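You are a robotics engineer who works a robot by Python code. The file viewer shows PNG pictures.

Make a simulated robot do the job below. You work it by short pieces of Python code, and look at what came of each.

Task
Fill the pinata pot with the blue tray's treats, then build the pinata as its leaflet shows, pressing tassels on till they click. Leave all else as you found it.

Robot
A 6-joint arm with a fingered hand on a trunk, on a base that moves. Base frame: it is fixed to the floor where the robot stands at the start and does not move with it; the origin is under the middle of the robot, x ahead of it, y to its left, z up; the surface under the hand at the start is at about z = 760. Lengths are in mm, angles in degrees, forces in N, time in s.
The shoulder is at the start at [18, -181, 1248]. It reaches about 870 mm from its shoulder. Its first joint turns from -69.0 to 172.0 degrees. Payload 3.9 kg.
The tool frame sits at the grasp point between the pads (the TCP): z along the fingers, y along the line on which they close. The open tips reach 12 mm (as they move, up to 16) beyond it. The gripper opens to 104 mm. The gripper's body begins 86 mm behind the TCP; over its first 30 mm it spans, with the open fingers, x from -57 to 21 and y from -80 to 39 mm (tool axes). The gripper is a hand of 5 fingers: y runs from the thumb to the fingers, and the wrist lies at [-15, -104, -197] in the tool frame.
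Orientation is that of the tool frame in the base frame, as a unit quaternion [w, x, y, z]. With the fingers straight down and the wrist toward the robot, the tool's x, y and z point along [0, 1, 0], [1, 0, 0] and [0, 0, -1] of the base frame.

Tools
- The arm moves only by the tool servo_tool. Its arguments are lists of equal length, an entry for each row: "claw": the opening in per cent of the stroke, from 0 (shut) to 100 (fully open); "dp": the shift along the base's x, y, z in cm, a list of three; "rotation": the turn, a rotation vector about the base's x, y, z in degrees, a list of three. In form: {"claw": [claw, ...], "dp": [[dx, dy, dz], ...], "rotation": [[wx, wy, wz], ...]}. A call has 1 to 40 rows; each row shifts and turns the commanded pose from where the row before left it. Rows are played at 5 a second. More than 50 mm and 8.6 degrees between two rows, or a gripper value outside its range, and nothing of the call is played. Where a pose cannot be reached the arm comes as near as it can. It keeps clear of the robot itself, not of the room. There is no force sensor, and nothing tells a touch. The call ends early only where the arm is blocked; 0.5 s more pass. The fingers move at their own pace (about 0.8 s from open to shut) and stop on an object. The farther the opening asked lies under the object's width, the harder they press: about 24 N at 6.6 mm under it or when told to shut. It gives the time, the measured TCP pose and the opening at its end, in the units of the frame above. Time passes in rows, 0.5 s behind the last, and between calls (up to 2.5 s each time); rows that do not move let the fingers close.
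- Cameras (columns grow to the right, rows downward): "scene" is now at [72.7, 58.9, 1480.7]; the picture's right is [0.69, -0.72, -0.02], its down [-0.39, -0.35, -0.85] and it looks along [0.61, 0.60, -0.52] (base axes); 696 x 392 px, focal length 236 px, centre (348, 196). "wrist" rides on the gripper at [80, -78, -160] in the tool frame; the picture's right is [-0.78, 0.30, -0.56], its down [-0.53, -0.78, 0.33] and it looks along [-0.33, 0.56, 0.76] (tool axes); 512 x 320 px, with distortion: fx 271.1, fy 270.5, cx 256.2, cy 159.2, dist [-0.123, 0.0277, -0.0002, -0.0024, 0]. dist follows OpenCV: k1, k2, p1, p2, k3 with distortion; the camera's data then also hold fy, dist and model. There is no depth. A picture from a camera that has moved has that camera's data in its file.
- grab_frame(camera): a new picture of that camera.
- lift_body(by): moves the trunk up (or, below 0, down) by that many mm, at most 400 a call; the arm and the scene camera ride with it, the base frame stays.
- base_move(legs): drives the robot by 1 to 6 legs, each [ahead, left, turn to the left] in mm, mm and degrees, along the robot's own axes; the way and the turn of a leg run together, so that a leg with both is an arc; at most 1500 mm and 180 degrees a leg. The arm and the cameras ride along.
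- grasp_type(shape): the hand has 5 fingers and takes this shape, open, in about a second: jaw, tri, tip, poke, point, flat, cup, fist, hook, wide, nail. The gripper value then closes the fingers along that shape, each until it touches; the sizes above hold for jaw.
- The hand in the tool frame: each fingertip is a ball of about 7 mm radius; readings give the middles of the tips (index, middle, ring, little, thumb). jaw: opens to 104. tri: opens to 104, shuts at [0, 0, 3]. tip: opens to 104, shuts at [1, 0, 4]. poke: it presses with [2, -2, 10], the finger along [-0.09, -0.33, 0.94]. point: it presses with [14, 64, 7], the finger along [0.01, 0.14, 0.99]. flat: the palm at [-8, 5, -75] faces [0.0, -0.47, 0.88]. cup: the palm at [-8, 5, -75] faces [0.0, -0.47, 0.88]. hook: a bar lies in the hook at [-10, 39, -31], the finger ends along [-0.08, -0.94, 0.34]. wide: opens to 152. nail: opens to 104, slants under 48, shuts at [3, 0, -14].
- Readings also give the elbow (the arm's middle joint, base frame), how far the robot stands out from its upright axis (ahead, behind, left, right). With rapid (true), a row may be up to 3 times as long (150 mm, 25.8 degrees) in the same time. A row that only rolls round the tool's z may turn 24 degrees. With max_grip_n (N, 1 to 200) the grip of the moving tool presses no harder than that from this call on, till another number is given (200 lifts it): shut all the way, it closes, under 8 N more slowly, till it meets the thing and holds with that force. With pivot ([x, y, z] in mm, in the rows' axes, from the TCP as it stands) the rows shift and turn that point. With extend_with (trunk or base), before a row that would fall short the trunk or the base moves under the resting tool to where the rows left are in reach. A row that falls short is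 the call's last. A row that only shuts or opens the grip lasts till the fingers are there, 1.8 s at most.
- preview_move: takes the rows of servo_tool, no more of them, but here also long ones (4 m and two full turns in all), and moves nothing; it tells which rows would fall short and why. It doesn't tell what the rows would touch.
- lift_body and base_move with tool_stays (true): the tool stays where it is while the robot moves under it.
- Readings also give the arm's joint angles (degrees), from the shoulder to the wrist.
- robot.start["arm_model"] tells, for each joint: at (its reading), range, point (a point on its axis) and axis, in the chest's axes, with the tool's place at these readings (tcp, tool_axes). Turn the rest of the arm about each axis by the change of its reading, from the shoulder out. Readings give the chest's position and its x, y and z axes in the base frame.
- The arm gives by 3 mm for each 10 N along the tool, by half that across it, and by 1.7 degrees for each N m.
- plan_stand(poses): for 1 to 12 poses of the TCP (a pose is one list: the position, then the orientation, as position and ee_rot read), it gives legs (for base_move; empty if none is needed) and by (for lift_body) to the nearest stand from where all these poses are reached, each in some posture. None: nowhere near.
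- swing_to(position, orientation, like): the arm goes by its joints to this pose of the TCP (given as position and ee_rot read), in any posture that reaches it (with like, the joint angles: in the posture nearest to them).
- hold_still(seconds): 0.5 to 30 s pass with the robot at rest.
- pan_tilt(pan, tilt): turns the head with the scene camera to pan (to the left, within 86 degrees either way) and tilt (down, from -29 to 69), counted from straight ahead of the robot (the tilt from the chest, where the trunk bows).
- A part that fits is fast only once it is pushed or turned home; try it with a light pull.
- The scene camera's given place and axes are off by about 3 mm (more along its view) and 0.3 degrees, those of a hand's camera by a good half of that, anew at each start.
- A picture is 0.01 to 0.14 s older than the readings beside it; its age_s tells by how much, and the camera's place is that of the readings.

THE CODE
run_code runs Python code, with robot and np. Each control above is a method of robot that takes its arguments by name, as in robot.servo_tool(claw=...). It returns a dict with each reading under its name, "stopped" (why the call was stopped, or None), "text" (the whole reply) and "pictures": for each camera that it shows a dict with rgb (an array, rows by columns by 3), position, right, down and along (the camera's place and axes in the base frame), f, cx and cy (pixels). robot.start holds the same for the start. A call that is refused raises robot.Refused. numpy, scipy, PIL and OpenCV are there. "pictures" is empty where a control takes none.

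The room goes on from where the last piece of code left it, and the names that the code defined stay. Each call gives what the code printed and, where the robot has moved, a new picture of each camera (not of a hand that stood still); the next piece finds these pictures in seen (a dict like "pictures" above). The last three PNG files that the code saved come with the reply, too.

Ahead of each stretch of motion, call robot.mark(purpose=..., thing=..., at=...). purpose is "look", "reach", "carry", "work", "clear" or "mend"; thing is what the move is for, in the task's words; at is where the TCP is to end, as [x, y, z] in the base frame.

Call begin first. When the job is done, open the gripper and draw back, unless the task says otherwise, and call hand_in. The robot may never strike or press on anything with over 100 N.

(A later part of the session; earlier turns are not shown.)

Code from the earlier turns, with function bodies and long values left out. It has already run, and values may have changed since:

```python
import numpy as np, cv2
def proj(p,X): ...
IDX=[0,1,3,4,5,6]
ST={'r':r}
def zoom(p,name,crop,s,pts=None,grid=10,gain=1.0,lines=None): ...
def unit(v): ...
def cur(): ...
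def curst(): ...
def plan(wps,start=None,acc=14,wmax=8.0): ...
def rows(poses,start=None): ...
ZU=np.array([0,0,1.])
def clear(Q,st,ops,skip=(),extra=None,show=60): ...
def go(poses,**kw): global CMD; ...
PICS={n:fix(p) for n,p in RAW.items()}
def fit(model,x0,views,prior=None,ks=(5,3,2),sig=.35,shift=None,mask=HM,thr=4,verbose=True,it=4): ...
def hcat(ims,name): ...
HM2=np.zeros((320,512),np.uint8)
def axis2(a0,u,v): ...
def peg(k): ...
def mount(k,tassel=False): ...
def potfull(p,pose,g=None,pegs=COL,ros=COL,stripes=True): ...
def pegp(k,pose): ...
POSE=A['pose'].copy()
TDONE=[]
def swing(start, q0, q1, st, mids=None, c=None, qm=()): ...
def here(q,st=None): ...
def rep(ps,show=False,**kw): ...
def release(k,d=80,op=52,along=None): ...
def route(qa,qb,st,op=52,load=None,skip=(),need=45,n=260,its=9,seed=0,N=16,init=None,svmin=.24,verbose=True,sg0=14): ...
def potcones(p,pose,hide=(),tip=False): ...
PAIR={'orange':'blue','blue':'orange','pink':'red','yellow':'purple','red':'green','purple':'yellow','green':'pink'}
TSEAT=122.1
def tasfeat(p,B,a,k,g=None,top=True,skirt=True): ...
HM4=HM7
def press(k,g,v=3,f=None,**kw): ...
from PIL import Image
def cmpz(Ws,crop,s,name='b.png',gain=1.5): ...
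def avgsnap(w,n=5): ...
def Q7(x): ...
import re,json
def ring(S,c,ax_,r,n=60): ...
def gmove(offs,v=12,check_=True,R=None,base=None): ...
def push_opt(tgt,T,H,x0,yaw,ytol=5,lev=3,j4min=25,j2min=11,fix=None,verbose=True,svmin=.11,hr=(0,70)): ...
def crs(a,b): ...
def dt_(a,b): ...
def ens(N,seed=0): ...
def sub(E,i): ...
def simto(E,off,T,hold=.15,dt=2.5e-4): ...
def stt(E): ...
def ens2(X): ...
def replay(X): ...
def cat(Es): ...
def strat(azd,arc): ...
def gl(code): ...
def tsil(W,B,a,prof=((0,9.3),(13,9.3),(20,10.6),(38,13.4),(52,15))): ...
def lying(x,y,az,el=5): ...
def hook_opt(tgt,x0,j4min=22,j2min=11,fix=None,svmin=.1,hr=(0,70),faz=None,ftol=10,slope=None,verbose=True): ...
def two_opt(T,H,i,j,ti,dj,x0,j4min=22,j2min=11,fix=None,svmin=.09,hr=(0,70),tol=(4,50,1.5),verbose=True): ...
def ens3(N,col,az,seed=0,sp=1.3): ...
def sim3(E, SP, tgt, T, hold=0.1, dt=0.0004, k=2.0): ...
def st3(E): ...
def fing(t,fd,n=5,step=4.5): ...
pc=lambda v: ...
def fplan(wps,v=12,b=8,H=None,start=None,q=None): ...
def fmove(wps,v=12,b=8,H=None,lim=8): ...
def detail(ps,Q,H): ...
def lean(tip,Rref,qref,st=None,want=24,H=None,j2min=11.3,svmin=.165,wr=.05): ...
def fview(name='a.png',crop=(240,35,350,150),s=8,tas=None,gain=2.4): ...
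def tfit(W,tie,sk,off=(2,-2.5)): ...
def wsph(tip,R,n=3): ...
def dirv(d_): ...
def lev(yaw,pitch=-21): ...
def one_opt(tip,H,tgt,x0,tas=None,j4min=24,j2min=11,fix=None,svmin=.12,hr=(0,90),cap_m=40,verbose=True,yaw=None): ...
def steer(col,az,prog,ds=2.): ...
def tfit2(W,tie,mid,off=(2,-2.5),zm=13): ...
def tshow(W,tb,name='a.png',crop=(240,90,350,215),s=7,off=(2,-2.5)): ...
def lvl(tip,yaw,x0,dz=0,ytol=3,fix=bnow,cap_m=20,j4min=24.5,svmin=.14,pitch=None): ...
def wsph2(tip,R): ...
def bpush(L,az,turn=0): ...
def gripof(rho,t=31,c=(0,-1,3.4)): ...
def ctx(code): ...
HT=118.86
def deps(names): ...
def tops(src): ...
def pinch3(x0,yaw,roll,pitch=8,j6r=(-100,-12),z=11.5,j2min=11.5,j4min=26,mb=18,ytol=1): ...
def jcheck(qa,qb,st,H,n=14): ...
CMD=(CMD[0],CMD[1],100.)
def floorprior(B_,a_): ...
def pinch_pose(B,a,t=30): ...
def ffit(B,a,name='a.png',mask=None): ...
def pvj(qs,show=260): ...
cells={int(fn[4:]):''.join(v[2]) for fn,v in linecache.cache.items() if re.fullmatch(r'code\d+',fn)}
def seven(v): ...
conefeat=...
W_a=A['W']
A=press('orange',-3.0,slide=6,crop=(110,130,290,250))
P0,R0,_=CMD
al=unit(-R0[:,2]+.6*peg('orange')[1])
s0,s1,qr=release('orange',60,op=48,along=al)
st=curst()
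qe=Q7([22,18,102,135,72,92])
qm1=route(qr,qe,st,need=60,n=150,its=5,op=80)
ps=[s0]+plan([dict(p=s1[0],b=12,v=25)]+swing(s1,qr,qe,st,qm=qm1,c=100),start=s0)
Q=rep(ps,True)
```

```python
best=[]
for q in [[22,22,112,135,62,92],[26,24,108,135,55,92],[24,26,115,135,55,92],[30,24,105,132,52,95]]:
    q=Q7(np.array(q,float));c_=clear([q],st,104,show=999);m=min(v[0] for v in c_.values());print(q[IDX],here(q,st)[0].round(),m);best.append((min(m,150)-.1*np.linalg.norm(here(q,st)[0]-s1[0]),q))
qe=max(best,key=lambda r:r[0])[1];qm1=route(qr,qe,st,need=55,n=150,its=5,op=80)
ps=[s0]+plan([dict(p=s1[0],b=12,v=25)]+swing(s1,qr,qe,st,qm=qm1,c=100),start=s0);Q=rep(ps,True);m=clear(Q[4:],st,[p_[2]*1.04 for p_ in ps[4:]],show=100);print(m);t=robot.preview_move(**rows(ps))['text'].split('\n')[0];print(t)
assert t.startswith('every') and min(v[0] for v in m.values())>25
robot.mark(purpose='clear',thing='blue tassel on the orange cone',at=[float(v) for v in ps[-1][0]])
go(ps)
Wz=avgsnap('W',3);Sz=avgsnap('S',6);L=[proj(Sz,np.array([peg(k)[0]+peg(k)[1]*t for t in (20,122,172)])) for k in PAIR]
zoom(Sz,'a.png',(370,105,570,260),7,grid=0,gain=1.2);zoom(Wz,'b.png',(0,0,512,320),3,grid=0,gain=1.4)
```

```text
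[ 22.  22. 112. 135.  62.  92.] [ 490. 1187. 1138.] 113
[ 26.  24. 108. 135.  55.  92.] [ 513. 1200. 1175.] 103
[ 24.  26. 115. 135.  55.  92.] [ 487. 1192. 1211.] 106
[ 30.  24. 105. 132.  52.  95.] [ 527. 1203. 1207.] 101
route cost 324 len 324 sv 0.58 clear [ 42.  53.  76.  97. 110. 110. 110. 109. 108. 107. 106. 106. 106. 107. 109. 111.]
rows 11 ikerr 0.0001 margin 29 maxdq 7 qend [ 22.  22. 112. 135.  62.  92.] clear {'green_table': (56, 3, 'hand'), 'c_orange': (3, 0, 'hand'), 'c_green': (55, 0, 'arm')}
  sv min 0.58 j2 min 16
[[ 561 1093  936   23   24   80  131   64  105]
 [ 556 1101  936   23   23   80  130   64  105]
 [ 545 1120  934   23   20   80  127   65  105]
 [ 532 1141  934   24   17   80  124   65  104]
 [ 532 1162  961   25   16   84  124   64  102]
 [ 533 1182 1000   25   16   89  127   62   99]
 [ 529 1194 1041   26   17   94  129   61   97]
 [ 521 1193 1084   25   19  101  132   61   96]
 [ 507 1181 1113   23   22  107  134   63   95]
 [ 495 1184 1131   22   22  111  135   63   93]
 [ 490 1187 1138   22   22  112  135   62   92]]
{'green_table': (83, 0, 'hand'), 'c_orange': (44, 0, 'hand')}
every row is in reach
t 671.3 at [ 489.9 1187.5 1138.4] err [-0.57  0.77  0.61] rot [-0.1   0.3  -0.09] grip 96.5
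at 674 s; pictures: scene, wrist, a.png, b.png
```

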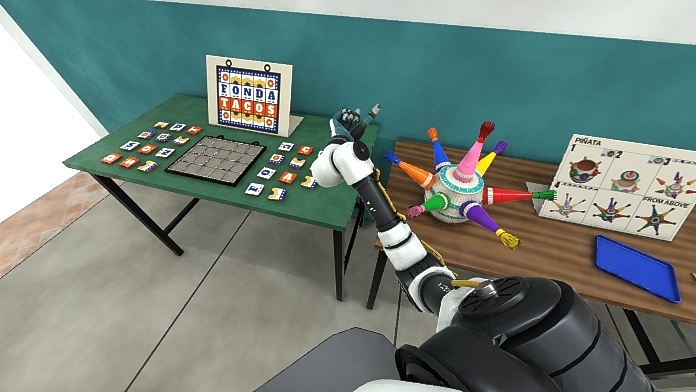

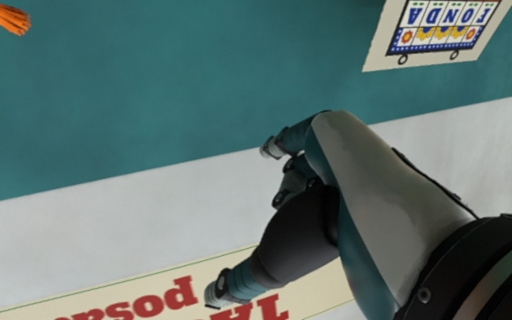

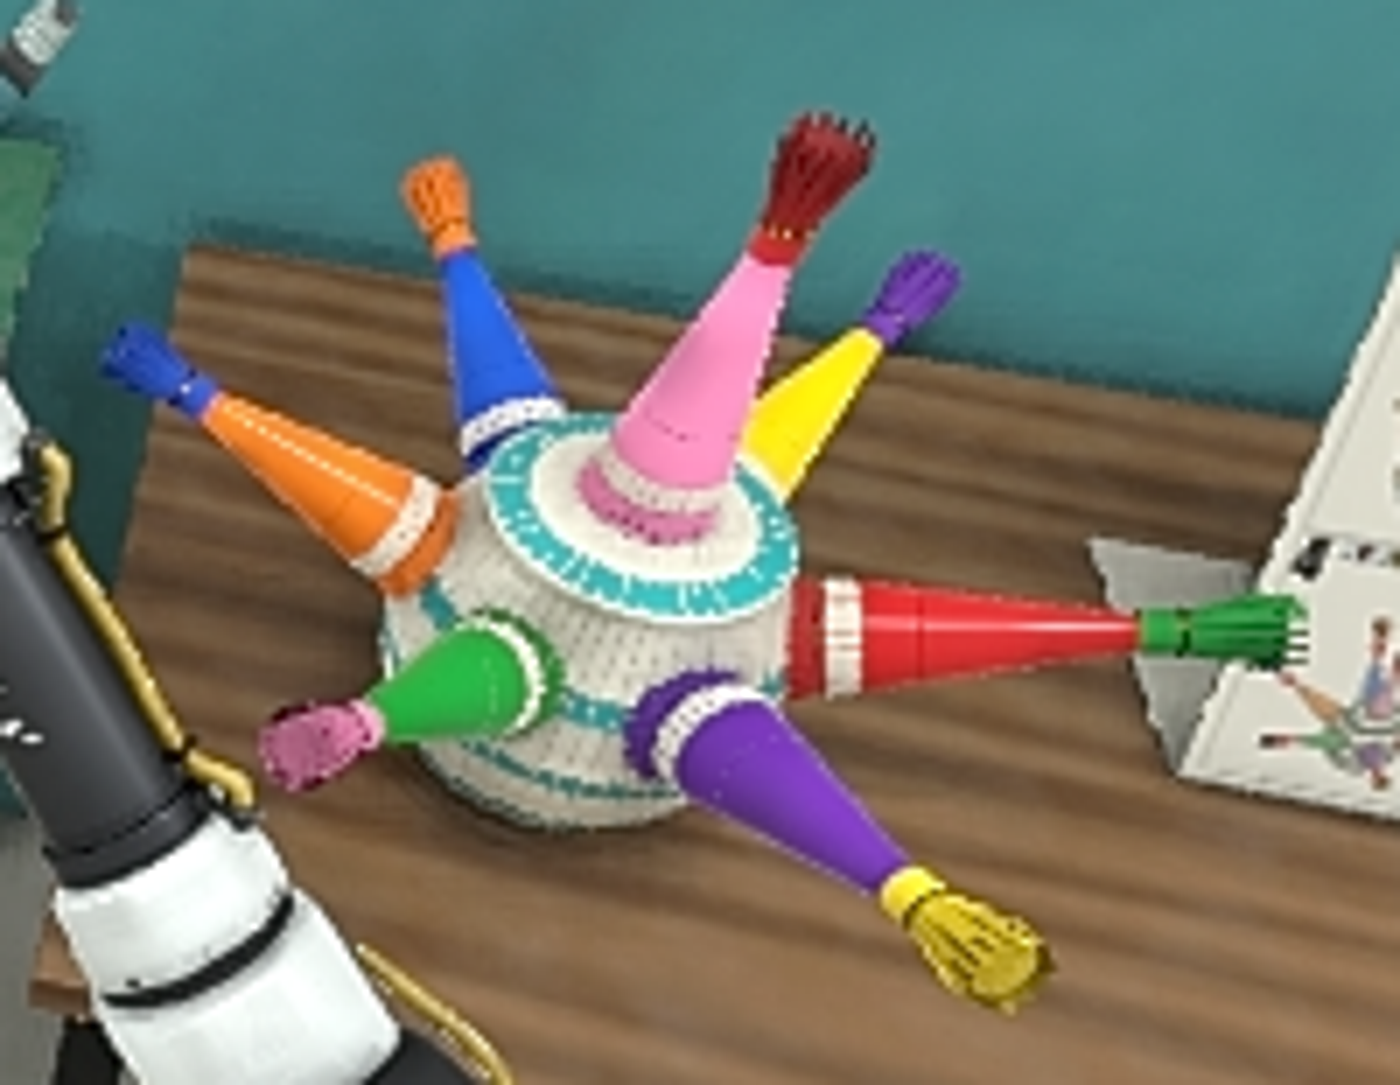

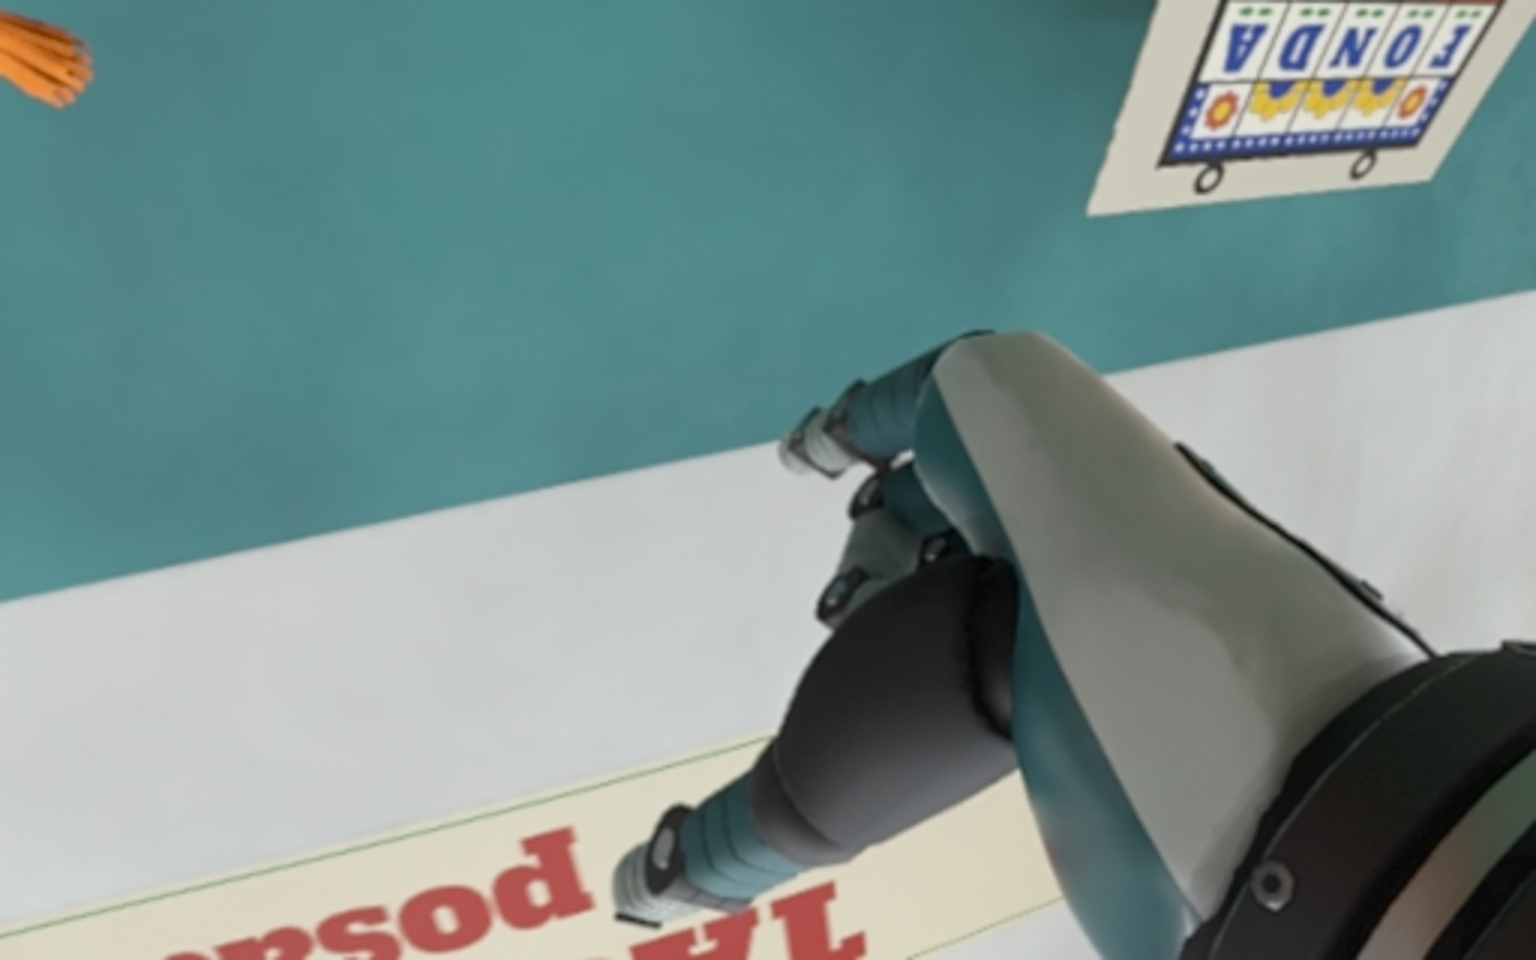

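```python
L=[]
for k in PAIR:
    B_,a_=peg(k);L+=[ring(Sz,B_+TSEAT*a_,a_,9.7),ring(Sz,B_+(TSEAT+50)*a_,a_,14)]
zoom(Sz,'a.png',(370,105,570,260),7,grid=0,gain=1.2,lines=L)
# closest stored view of the leaflet
c_=np.array([600,300,850.]);best=[]
for n_,p_ in PICS.items():
    if 'dist' in p_: continue
    u=proj(p_,c_);d=np.linalg.norm(c_-p_['position'])
    if 60<u[0]<630 and 40<u[1]<350: best.append((d,n_))
print(sorted(best)[:4],[ (i,l[:140]) for i in sorted(cells) for l in cells[i].split('\n') if 'PAIR=' in l.replace(' ','')][:2])
zoom(Sz,'b.png',(535,128,696,250),9,grid=0)
```

```text
[(np.float64(751.7825518802892), 'S115'), (np.float64(751.7892981575042), 'S114'), (np.float64(752.9322444282164), 'S116'), (np.float64(771.3009459426216), 'S104')] [(37, 'PAIR=defaultdict(list)'), (37, 'PAIR={k:np.array(v) for k,v in PAIR.items()}')]
at 674 s; pictures: a.png, b.png
```

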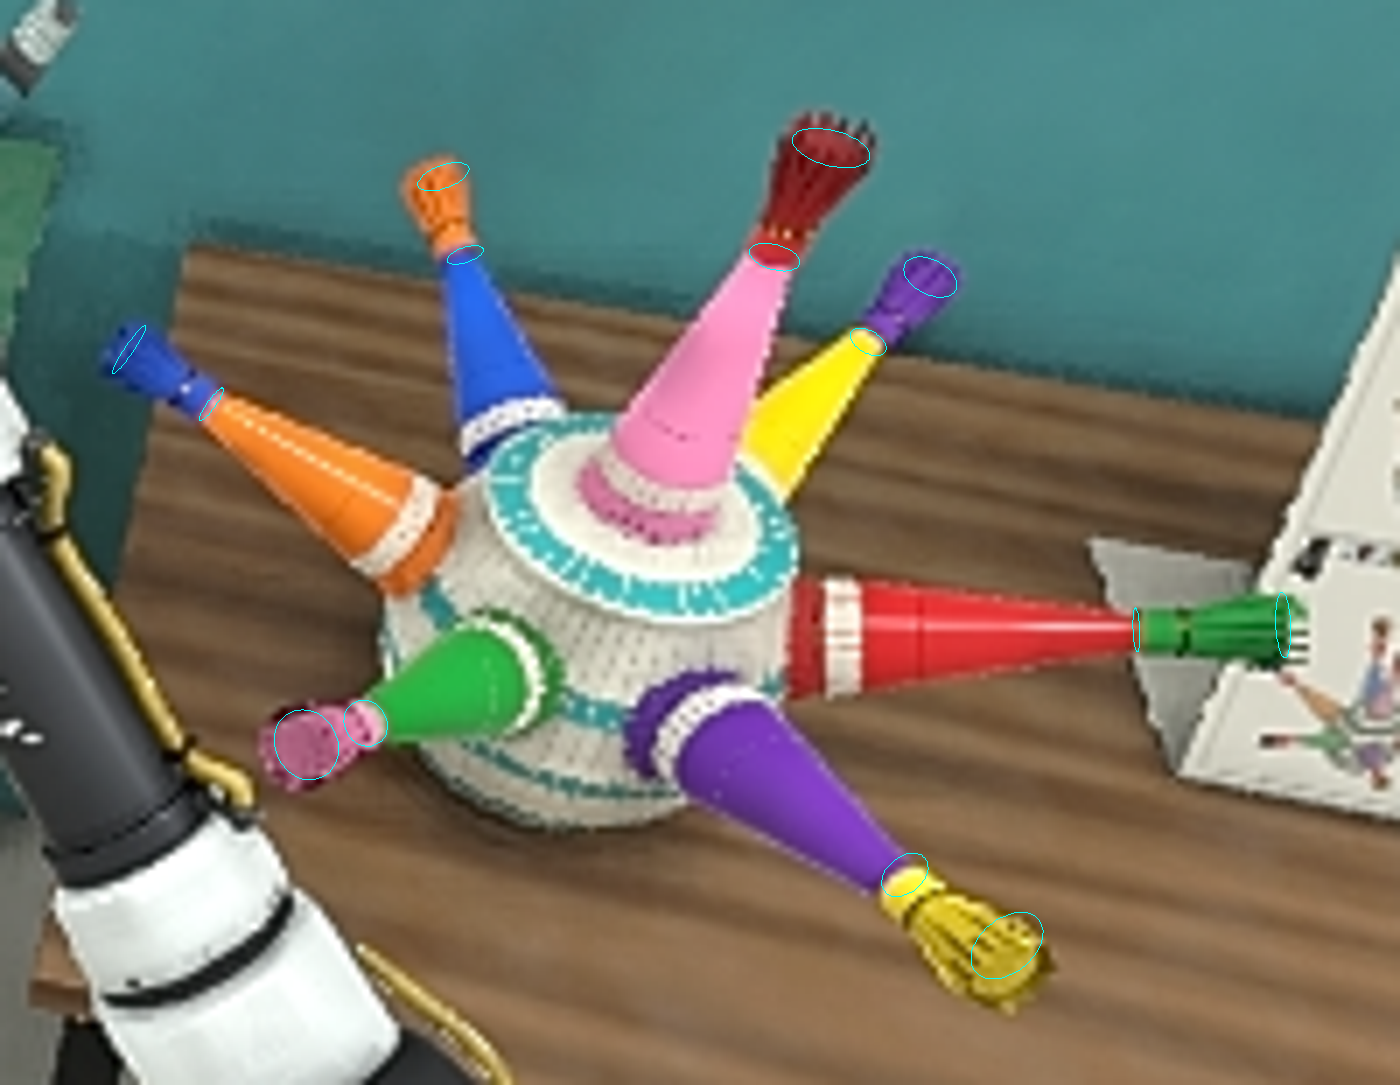

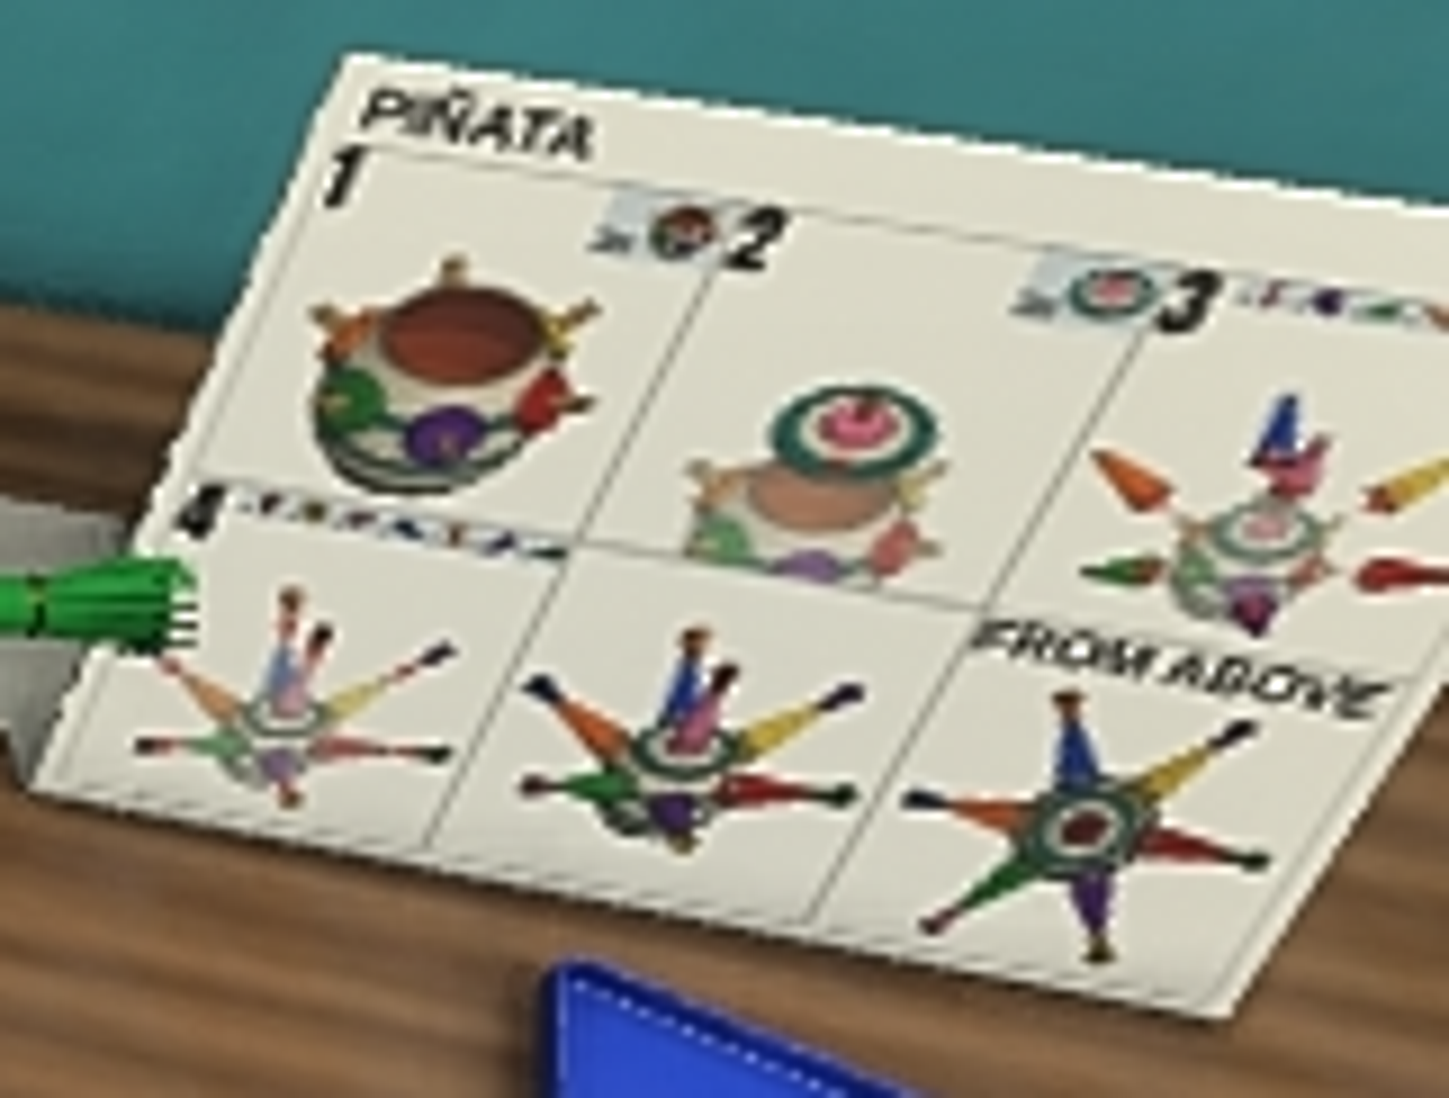

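```python
for k in PAIR:
    Bk0,ak0=peg(k)
    def m_(x,p,k=k,ak0=ak0):
        Bp,ap=pegp(k,x[:4]);a_=axis2(ap,x[5],x[6]);B_=Bp+x[4]*ap
        return potfull(p,x[:4],pegs=[],ros=[])+potcones(p,x[:4],(k,))+conefeat(p,B_,a_,k,tip=False)+tasfeat(p,B_+(HT+x[7])*a_,a_,PAIR[k],top=False)[:2]
    x,sd=fit(m_,np.r_[POSE,3.4,0,0,.5],[Sz],shift=(.9,.1),ks=(2,2,1.5),prior=lambda x:np.r_[(x[:4]-POSE)/[2,2,.1,.5],(x[4]-3.4)/4,x[5:7]/3,(x[7]-.5)/4],thr=3,verbose=False)
    print(k,'cone out %.1f±%.1f tilt %.1f tassel gap %.1f±%.1f'%(x[4],sd[4],np.hypot(x[5],x[6]),x[7],sd[7]),x[:4].round(1))
u=proj(Sz,peg('purple')[0]+70*peg('purple')[1]);zoom(Sz,'a.png',(u[0]-38,u[1]-30,u[0]+45,u[1]+38),13,grid=0,gain=1.3)
```

```text
orange cone out 4.8±1.0 tilt 1.7 tassel gap 1.3±0.9 [531.4 859.4   0.   24.3]
blue cone out 6.2±0.7 tilt 1.6 tassel gap 0.5±4.0 [531.2 859.6   0.   24.2]
pink cone out 4.0±1.1 tilt 0.5 tassel gap 0.7±1.8 [530.9 859.3   0.   24.3]
yellow cone out 4.8±0.8 tilt 0.7 tassel gap 0.5±4.0 [531.  859.2   0.   24.4]
red cone out 4.2±0.6 tilt 1.0 tassel gap 2.1±1.3 [531.2 859.4   0.   24.4]
purple cone out 4.7±1.1 tilt 1.5 tassel gap 2.3±2.5 [531.8 859.4   0.   24.3]
green cone out 3.1±1.4 tilt 0.8 tassel gap 2.4±3.2 [530.7 859.7   0.   24.3]
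at 674 s; pictures: a.png
```

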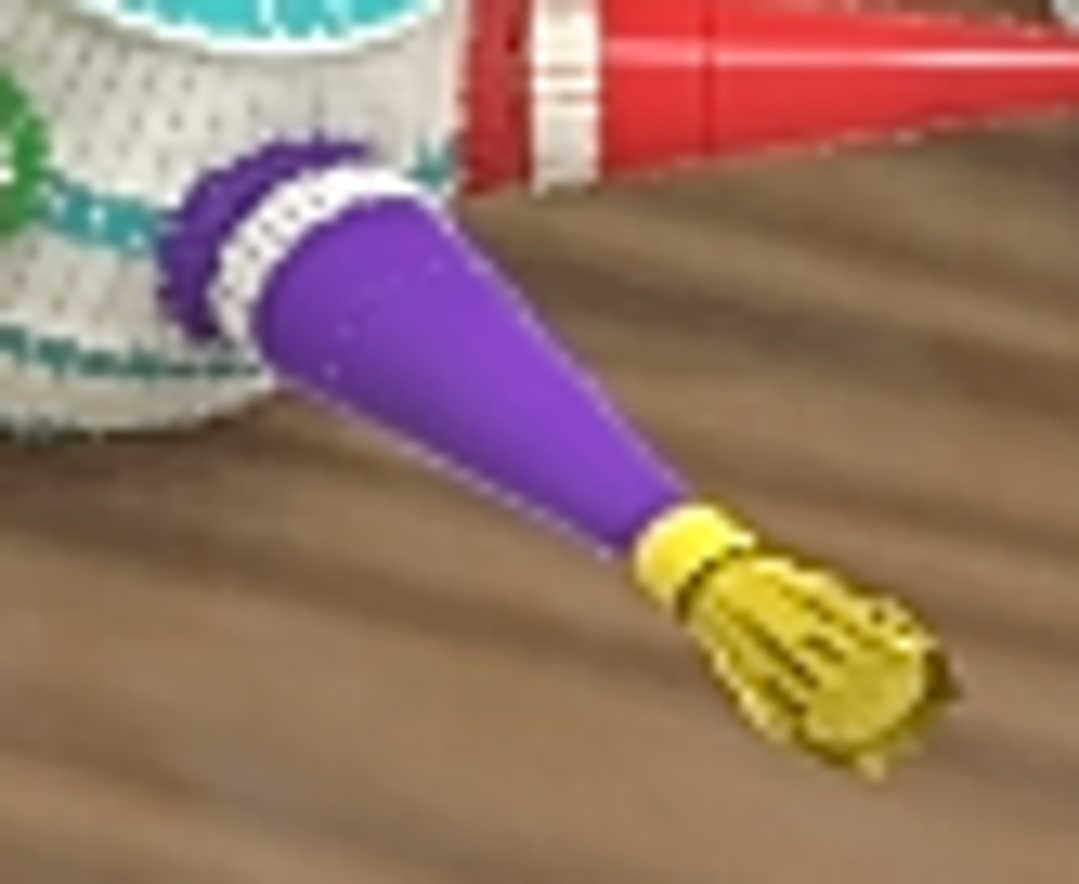

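```python
def seatfit(k,views_):
    def m_(x,p):
        Bp,ap=pegp(k,x[:4]);a_=axis2(ap,x[5],x[6]);B_=Bp+x[4]*ap
        return potfull(p,x[:4],pegs=[],ros=[])+potcones(p,x[:4],(k,))+conefeat(p,B_,a_,k,tip=False)
    x,sd=fit(m_,np.r_[POSE,3.4,0,0],views_,shift=(.9,.1),ks=(3,2,1.5),prior=lambda x:np.r_[(x[:4]-POSE)/[3,3,.1,.5],(x[4]-3.4)/4,x[5:7]/2],thr=3,verbose=False);return x[4],sd[4]
num=lambda n_:int(re.sub(r'\D','',n_) or 0)
names_=sorted(PICS,key=num);print(len(names_),names_[-6:])
Bb=peg('blue')[0]+8*peg('blue')[1];rows_=[]
for n_ in names_:
    p_=PICS[n_];d=Bb-p_['position'];u=proj(p_,Bb);H_,W_=p_['rgb'].shape[:2]
    if d@p_['along']>.6*np.linalg.norm(d) and 10<u[0]<W_-10 and 10<u[1]<H_-10 and np.linalg.norm(d)<(450 if 'dist' in p_ else 900): rows_.append((n_,int(np.linalg.norm(d))))
print(rows_[-60:])
print([(i,re.findall(r"(?:press|tleave_go|mount)\('blue'[^)]*\)",c_)) for i,c_ in sorted(cells.items()) if re.search(r"(press|tleave_go|mount)\('blue'",c_) and i<400])
```

```text
506 ['S371', 'S372', 'S373', 'S374', 'S375', 'S376']
[('W122', 414), ('S124', 763), ('W127', 395), ('S127', 763), ('W128', 369), ('S128', 763), ('W129', 355), ('S129', 764), ('W130', 428), ('S130', 763), ('W157', 273), ('S157', 760), ('W158', 264), ('S158', 760), ('W159', 256), ('S159', 760), ('W160', 254), ('S160', 760), ('W161', 254), ('S161', 760), ('W162', 254), ('S162', 760), ('W163', 317), ('S163', 760), ('W183', 367), ('W184', 415), ('S184', 847), ('W185', 398), ('S185', 847), ('W186', 389), ('S186', 847), ('W187', 387), ('S187', 848), ('W188', 388), ('S188', 847), ('W189', 387), ('S189', 848), ('S190', 847), ('W196', 379), ('W197', 352), ('S197', 815), ('W198', 337), ('S198', 815), ('W199', 328), ('S199', 815), ('W200', 325), ('S200', 815), ('W201', 329), ('S201', 815), ('W202',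 325), ('S202', 815), ('W203', 392), ('S203', 815), ('W361', 353), ('W362', 353), ('W363', 341), ('W364', 333), ('W365', 332), ('W366', 335), ('W367', 332)]
[(123, ["mount('blue')"]), (241, ["press('blue',-4.5,f=11)"]), (242, ["press('blue',2.0,slide=6)"]), (243, ["press('blue',-3.0,slide=6)", "mount('blue',True)"]), (246, ["tleave_go('blue',ps)"])]
at 674 s; pictures: none, as the robot has not moved
```

```python
for n_ in (157,160,161,162,163,186,189,199,202,203):
    try: print(n_,'W+S %.1f±%.1f'%seatfit('blue',[dict(PICS['W%d'%n_],mask=HM4 if n_ not in (163,203) else HM2),PICS['S%d'%n_]]),'S only %.1f±%.1f'%seatfit('blue',[PICS['S%d'%n_]]))
    except Exception as e: print(n_,e)
for n_ in names_[-40:]:
    if n_[0]=='S' and num(n_)>=354 and num(n_)%2==0: print(n_,PICS[n_]['position'].round(),'%.1f±%.1f'%seatfit('blue',[PICS[n_]]))
u=proj(Sz,peg('blue')[0]+30*peg('blue')[1]);im1=zoom(Sz,None,(u[0]-25,u[1]-25,u[0]+25,u[1]+25),14,grid=0,gain=1.2)
p_=PICS['W163'];u=proj(p_,peg('blue')[0]+20*peg('blue')[1]);im2=zoom(p_,None,(u[0]-60,u[1]-60,u[0]+60,u[1]+60),6,grid=0,gain=1.5);hcat([im1,im2],'a.png')
```

```text
157 W+S 3.3±0.4 S only 3.5±0.6
160 W+S 3.1±0.3 S only 3.2±0.6
161 W+S 4.5±0.3 S only 5.2±0.6
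162 W+S 3.1±0.3 S only 3.2±0.6
163 W+S 4.2±0.4 S only 4.5±0.6
186 W+S 3.8±0.3 S only 2.3±1.6
189 W+S 4.0±0.3 S only 3.6±1.9
199 W+S 4.2±0.3 S only 5.0±0.8
202 W+S 4.5±0.3 S only 5.1±0.8
203 W+S 4.4±0.3 S only 5.1±0.8
S356 [-276.  521. 1454.] 1.6±3.5
S358 [-276.  521. 1454.] 1.5±3.4
S362 [-115. 1085. 1454.] 6.3±0.7
S364 [-115. 1085. 1454.] 6.2±0.7
S366 [-115. 1085. 1454.] 6.2±0.7
S372 [-116. 1085. 1454.] 6.1±0.7
S374 [-116. 1085. 1454.] 6.2±0.7
S376 [-116. 1085. 1454.] 6.2±0.7
at 674 s; pictures: a.png
```

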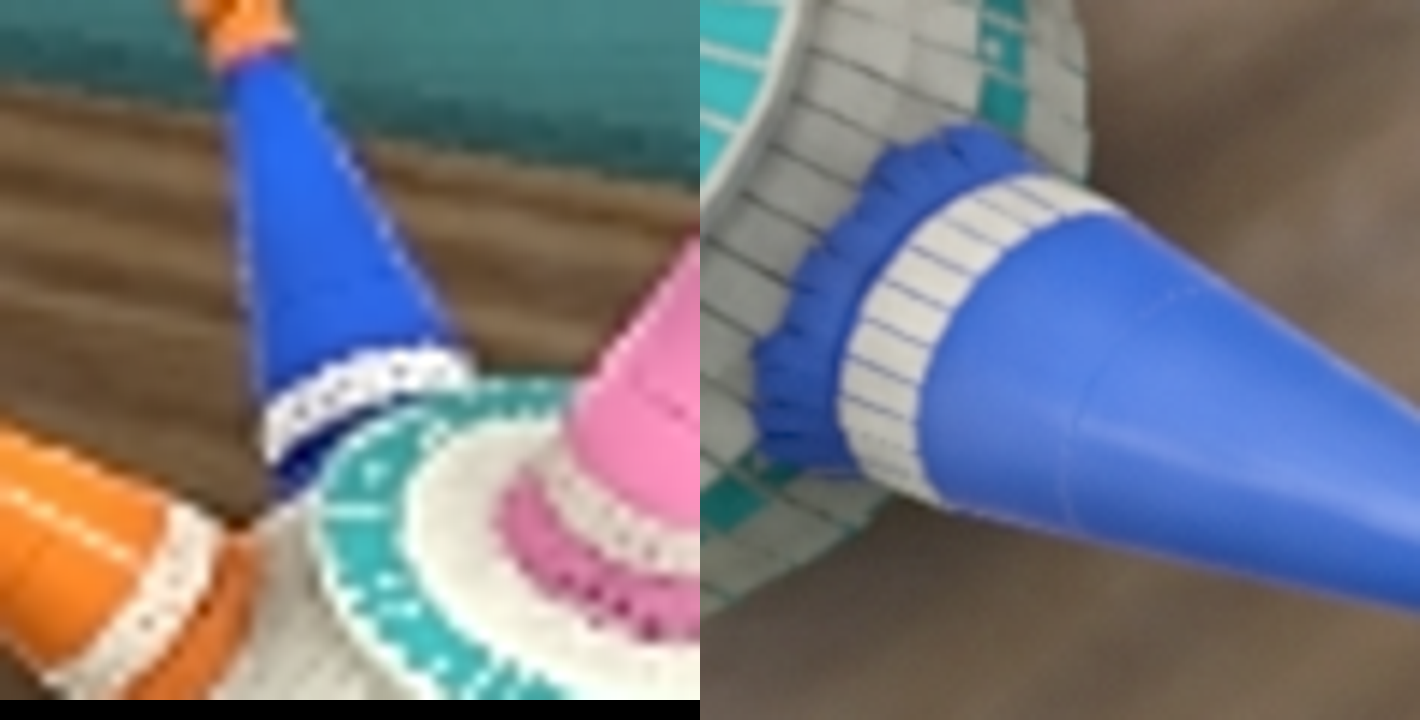

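```python
ims=[]
for n_ in (157,160,161,162,163,202):
    p_=PICS['W%d'%n_];Bc_=peg('blue')[0]+8*peg('blue')[1];u=proj(p_,Bc_);d=np.linalg.norm(Bc_-p_['position']);h_=int(48*271/d)
    ims.append(np.array(zoom(p_,None,(u[0]-h_,u[1]-h_,u[0]+h_,u[1]+h_),8,grid=0,gain=1.5).resize((560,560))))
Image.fromarray(np.vstack([np.hstack(ims[:3]),np.hstack(ims[3:])])).save('a.png')
for n_ in (361,363,365,367): print(n_,proj(PICS['W%d'%n_],peg('blue')[0]+8*peg('blue')[1]).round())
for k in PAIR:
    Bc_=peg(k)[0]+8*peg(k)[1];o=[]
    for n_ in range(150,215):
        p_=PICS.get('W%d'%n_)
        if p_ is None or 'S%d'%n_ not in PICS: continue
        d=Bc_-p_['position'];u=proj(p_,Bc_)
        if np.linalg.norm(d)<335 and d@p_['along']>.6*np.linalg.norm(d) and 25<u[0]<250 and 25<u[1]<300 and unit(-d)@peg(k)[1]>.05: o.append((n_,round(seatfit(k,[dict(p_,mask=HM2),PICS['S%d'%n_]])[0],1)))
    print(k,o)
```

```text
361 [ 36. 128.]
363 [ 52. 130.]
365 [ 61. 134.]
367 [ 61. 135.]
orange [(157, np.float64(3.8)), (158, np.float64(3.9)), (159, np.float64(3.8)), (160, np.float64(3.9)), (161, np.float64(3.4)), (162, np.float64(3.6))]
blue [(157, np.float64(3.3)), (158, np.float64(3.5)), (159, np.float64(3.4)), (160, np.float64(3.1)), (161, np.float64(4.5)), (162, np.float64(3.1)), (163, np.float64(4.2)), (199, np.float64(4.2)), (200, np.float64(4.4)), (201, np.float64(3.7)), (202, np.float64(4.5))]
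pink [(184, np.float64(4.1)), (185, np.float64(3.7)), (186, np.float64(3.8)), (187, np.float64(3.7)), (188, np.float64(5.5)), (189, np.float64(3.8))]
yellow [(197, np.float64(2.9)), (198, np.float64(2.9)), (199, np.float64(2.7)), (200, np.float64(2.8)), (201, np.float64(5.0)), (202, np.float64(2.8))]
red [(199, np.float64(3.6)), (200, np.float64(3.5)), (201, np.float64(3.5)), (202, np.float64(4.1))]
purple [(170, np.float64(2.3)), (171, np.float64(1.8)), (172, np.float64(1.9)), (173, np.float64(1.8)), (174, np.float64(2.8)), (175, np.float64(4.9)), (176, np.float64(2.6))]
green [(210, np.float64(2.9)), (211, np.float64(2.8)), (212, np.float64(2.7)), (213, np.float64(2.5)), (214, np.float64(5.7))]
at 674 s; pictures: a.png
```

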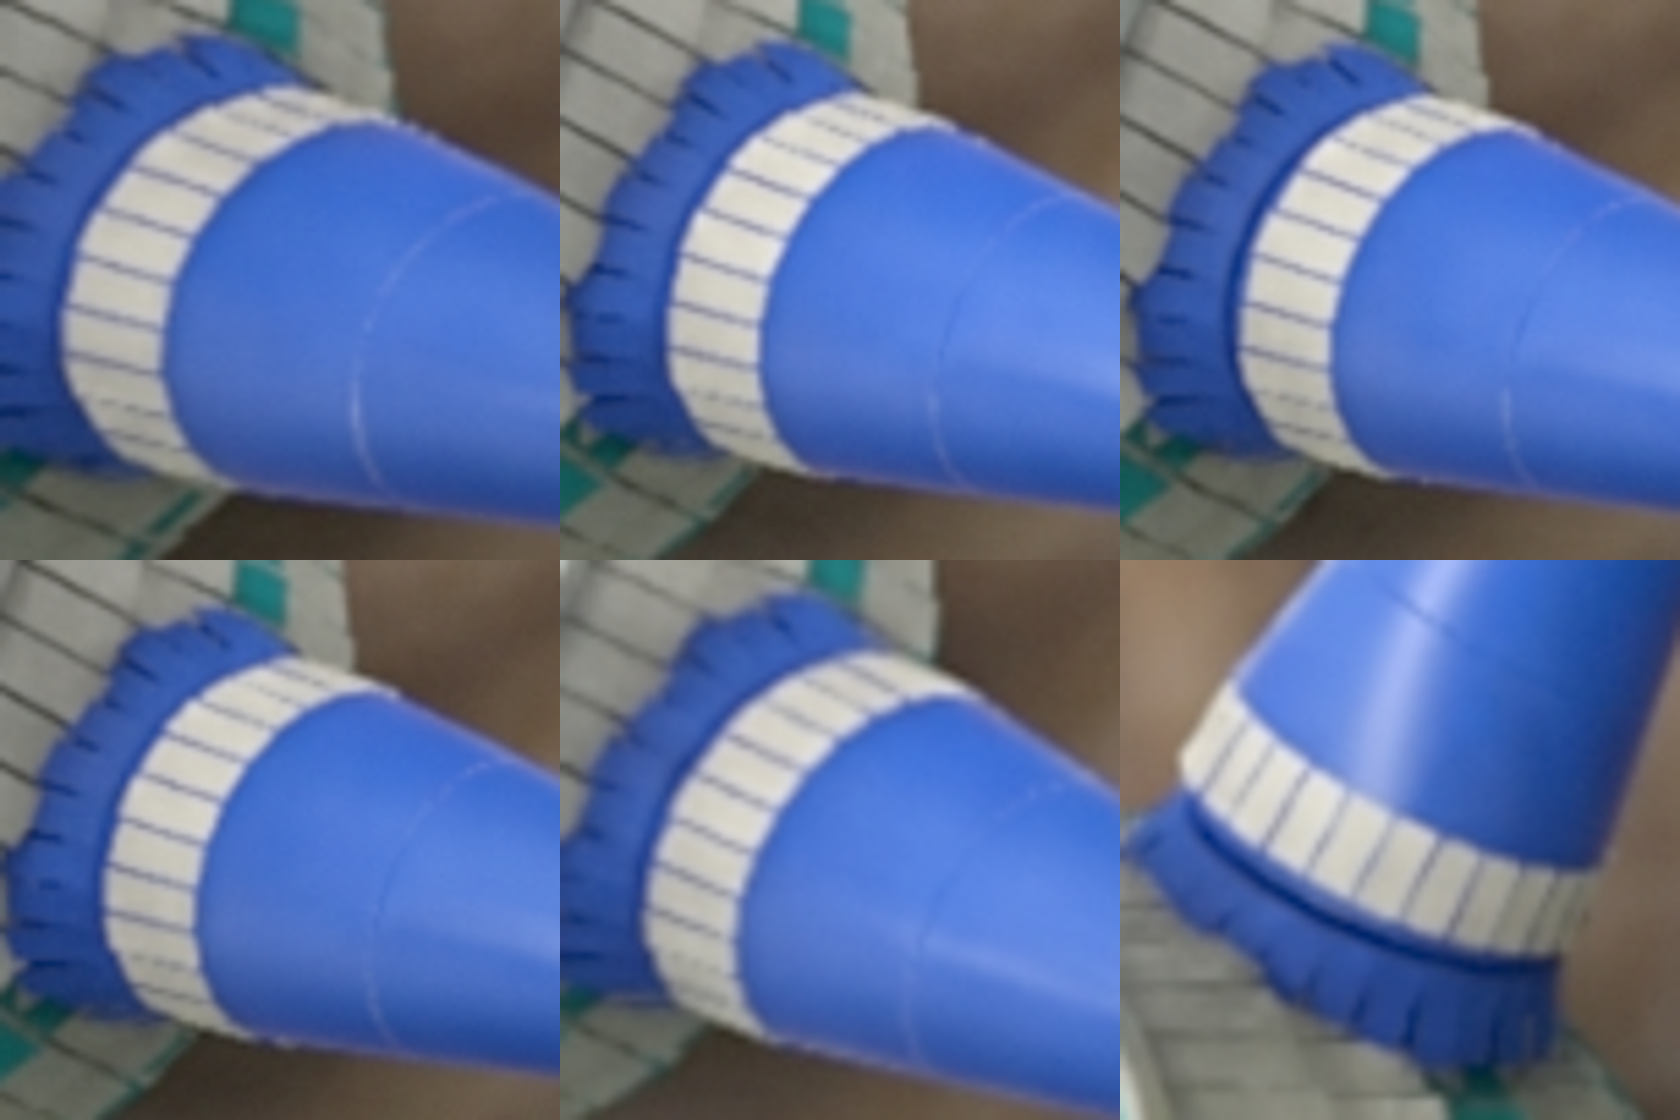

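```python
def seatfit2(k,views_):
    def m_(x,p):
        Bp,ap=pegp(k,x[:4]);a_=axis2(ap,x[5],x[6]);B_=Bp+x[4]*ap
        return potfull(p,x[:4],pegs=[],ros=[])+potcones(p,x[:4],(k,))+conefeat(p,B_,a_,k,tip=False)
    x,sd=fit(m_,np.r_[POSE,3.4,0,0],views_,shift=(.9,.1),ks=(3,2,1.5),prior=lambda x:np.r_[(x[:4]-POSE)/[3,3,.1,.5],(x[4]-3.4)/4,x[5:7]/3],thr=3,verbose=False)
    ap=pegp(k,x[:4])[1];d=axis2(ap,x[5],x[6])-ap;up=unit(ZU-ap[2]*ap);return 'out %.1f±%.1f sag %.1f side %.1f'%(x[4],sd[4],-np.degrees(d@up),np.degrees(d@np.cross(ap,up)))
for n_ in (157,160,162,163,186,189,199,200,202,203): print(n_,seatfit2('blue',[dict(PICS['W%d'%n_],mask=HM2),PICS['S%d'%n_]]))
for k in PAIR:
    if k!='pink': print('now',k,seatfit2(k,[Sz]))
print(ST['r']['time_s'],ST['r']['grip_width'],cur()[0])
```

```text
157 out 3.3±0.4 sag -0.2 side -0.0
160 out 3.1±0.3 sag 0.2 side -0.3
162 out 3.1±0.3 sag 0.2 side -0.2
163 out 4.3±0.4 sag -0.7 side -0.2
186 out 3.7±0.4 sag 2.4 side -0.3
189 out 4.0±0.3 sag 2.5 side -0.2
199 out 4.1±0.3 sag 2.3 side -0.1
200 out 4.4±0.3 sag 2.4 side -0.3
202 out 4.5±0.3 sag 2.5 side -0.1
203 out 4.3±0.3 sag 2.9 side -0.1
now orange out 4.6±1.0 sag -0.8 side -1.3
now blue out 6.1±0.7 sag 1.3 side -1.1
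now yellow out 4.6±0.8 sag 0.4 side 0.6
now red out 4.0±0.7 sag 0.9 side 0.2
now purple out 4.9±1.2 sag -0.0 side 1.3
now green out 3.7±1.5 sag -1.8 side -1.6
671.3 96.5 [ 489.9 1187.5 1138.4]
at 674 s; pictures: none, as the robot has not moved
```

Request:
hand_in()

```text
Handed in.
```

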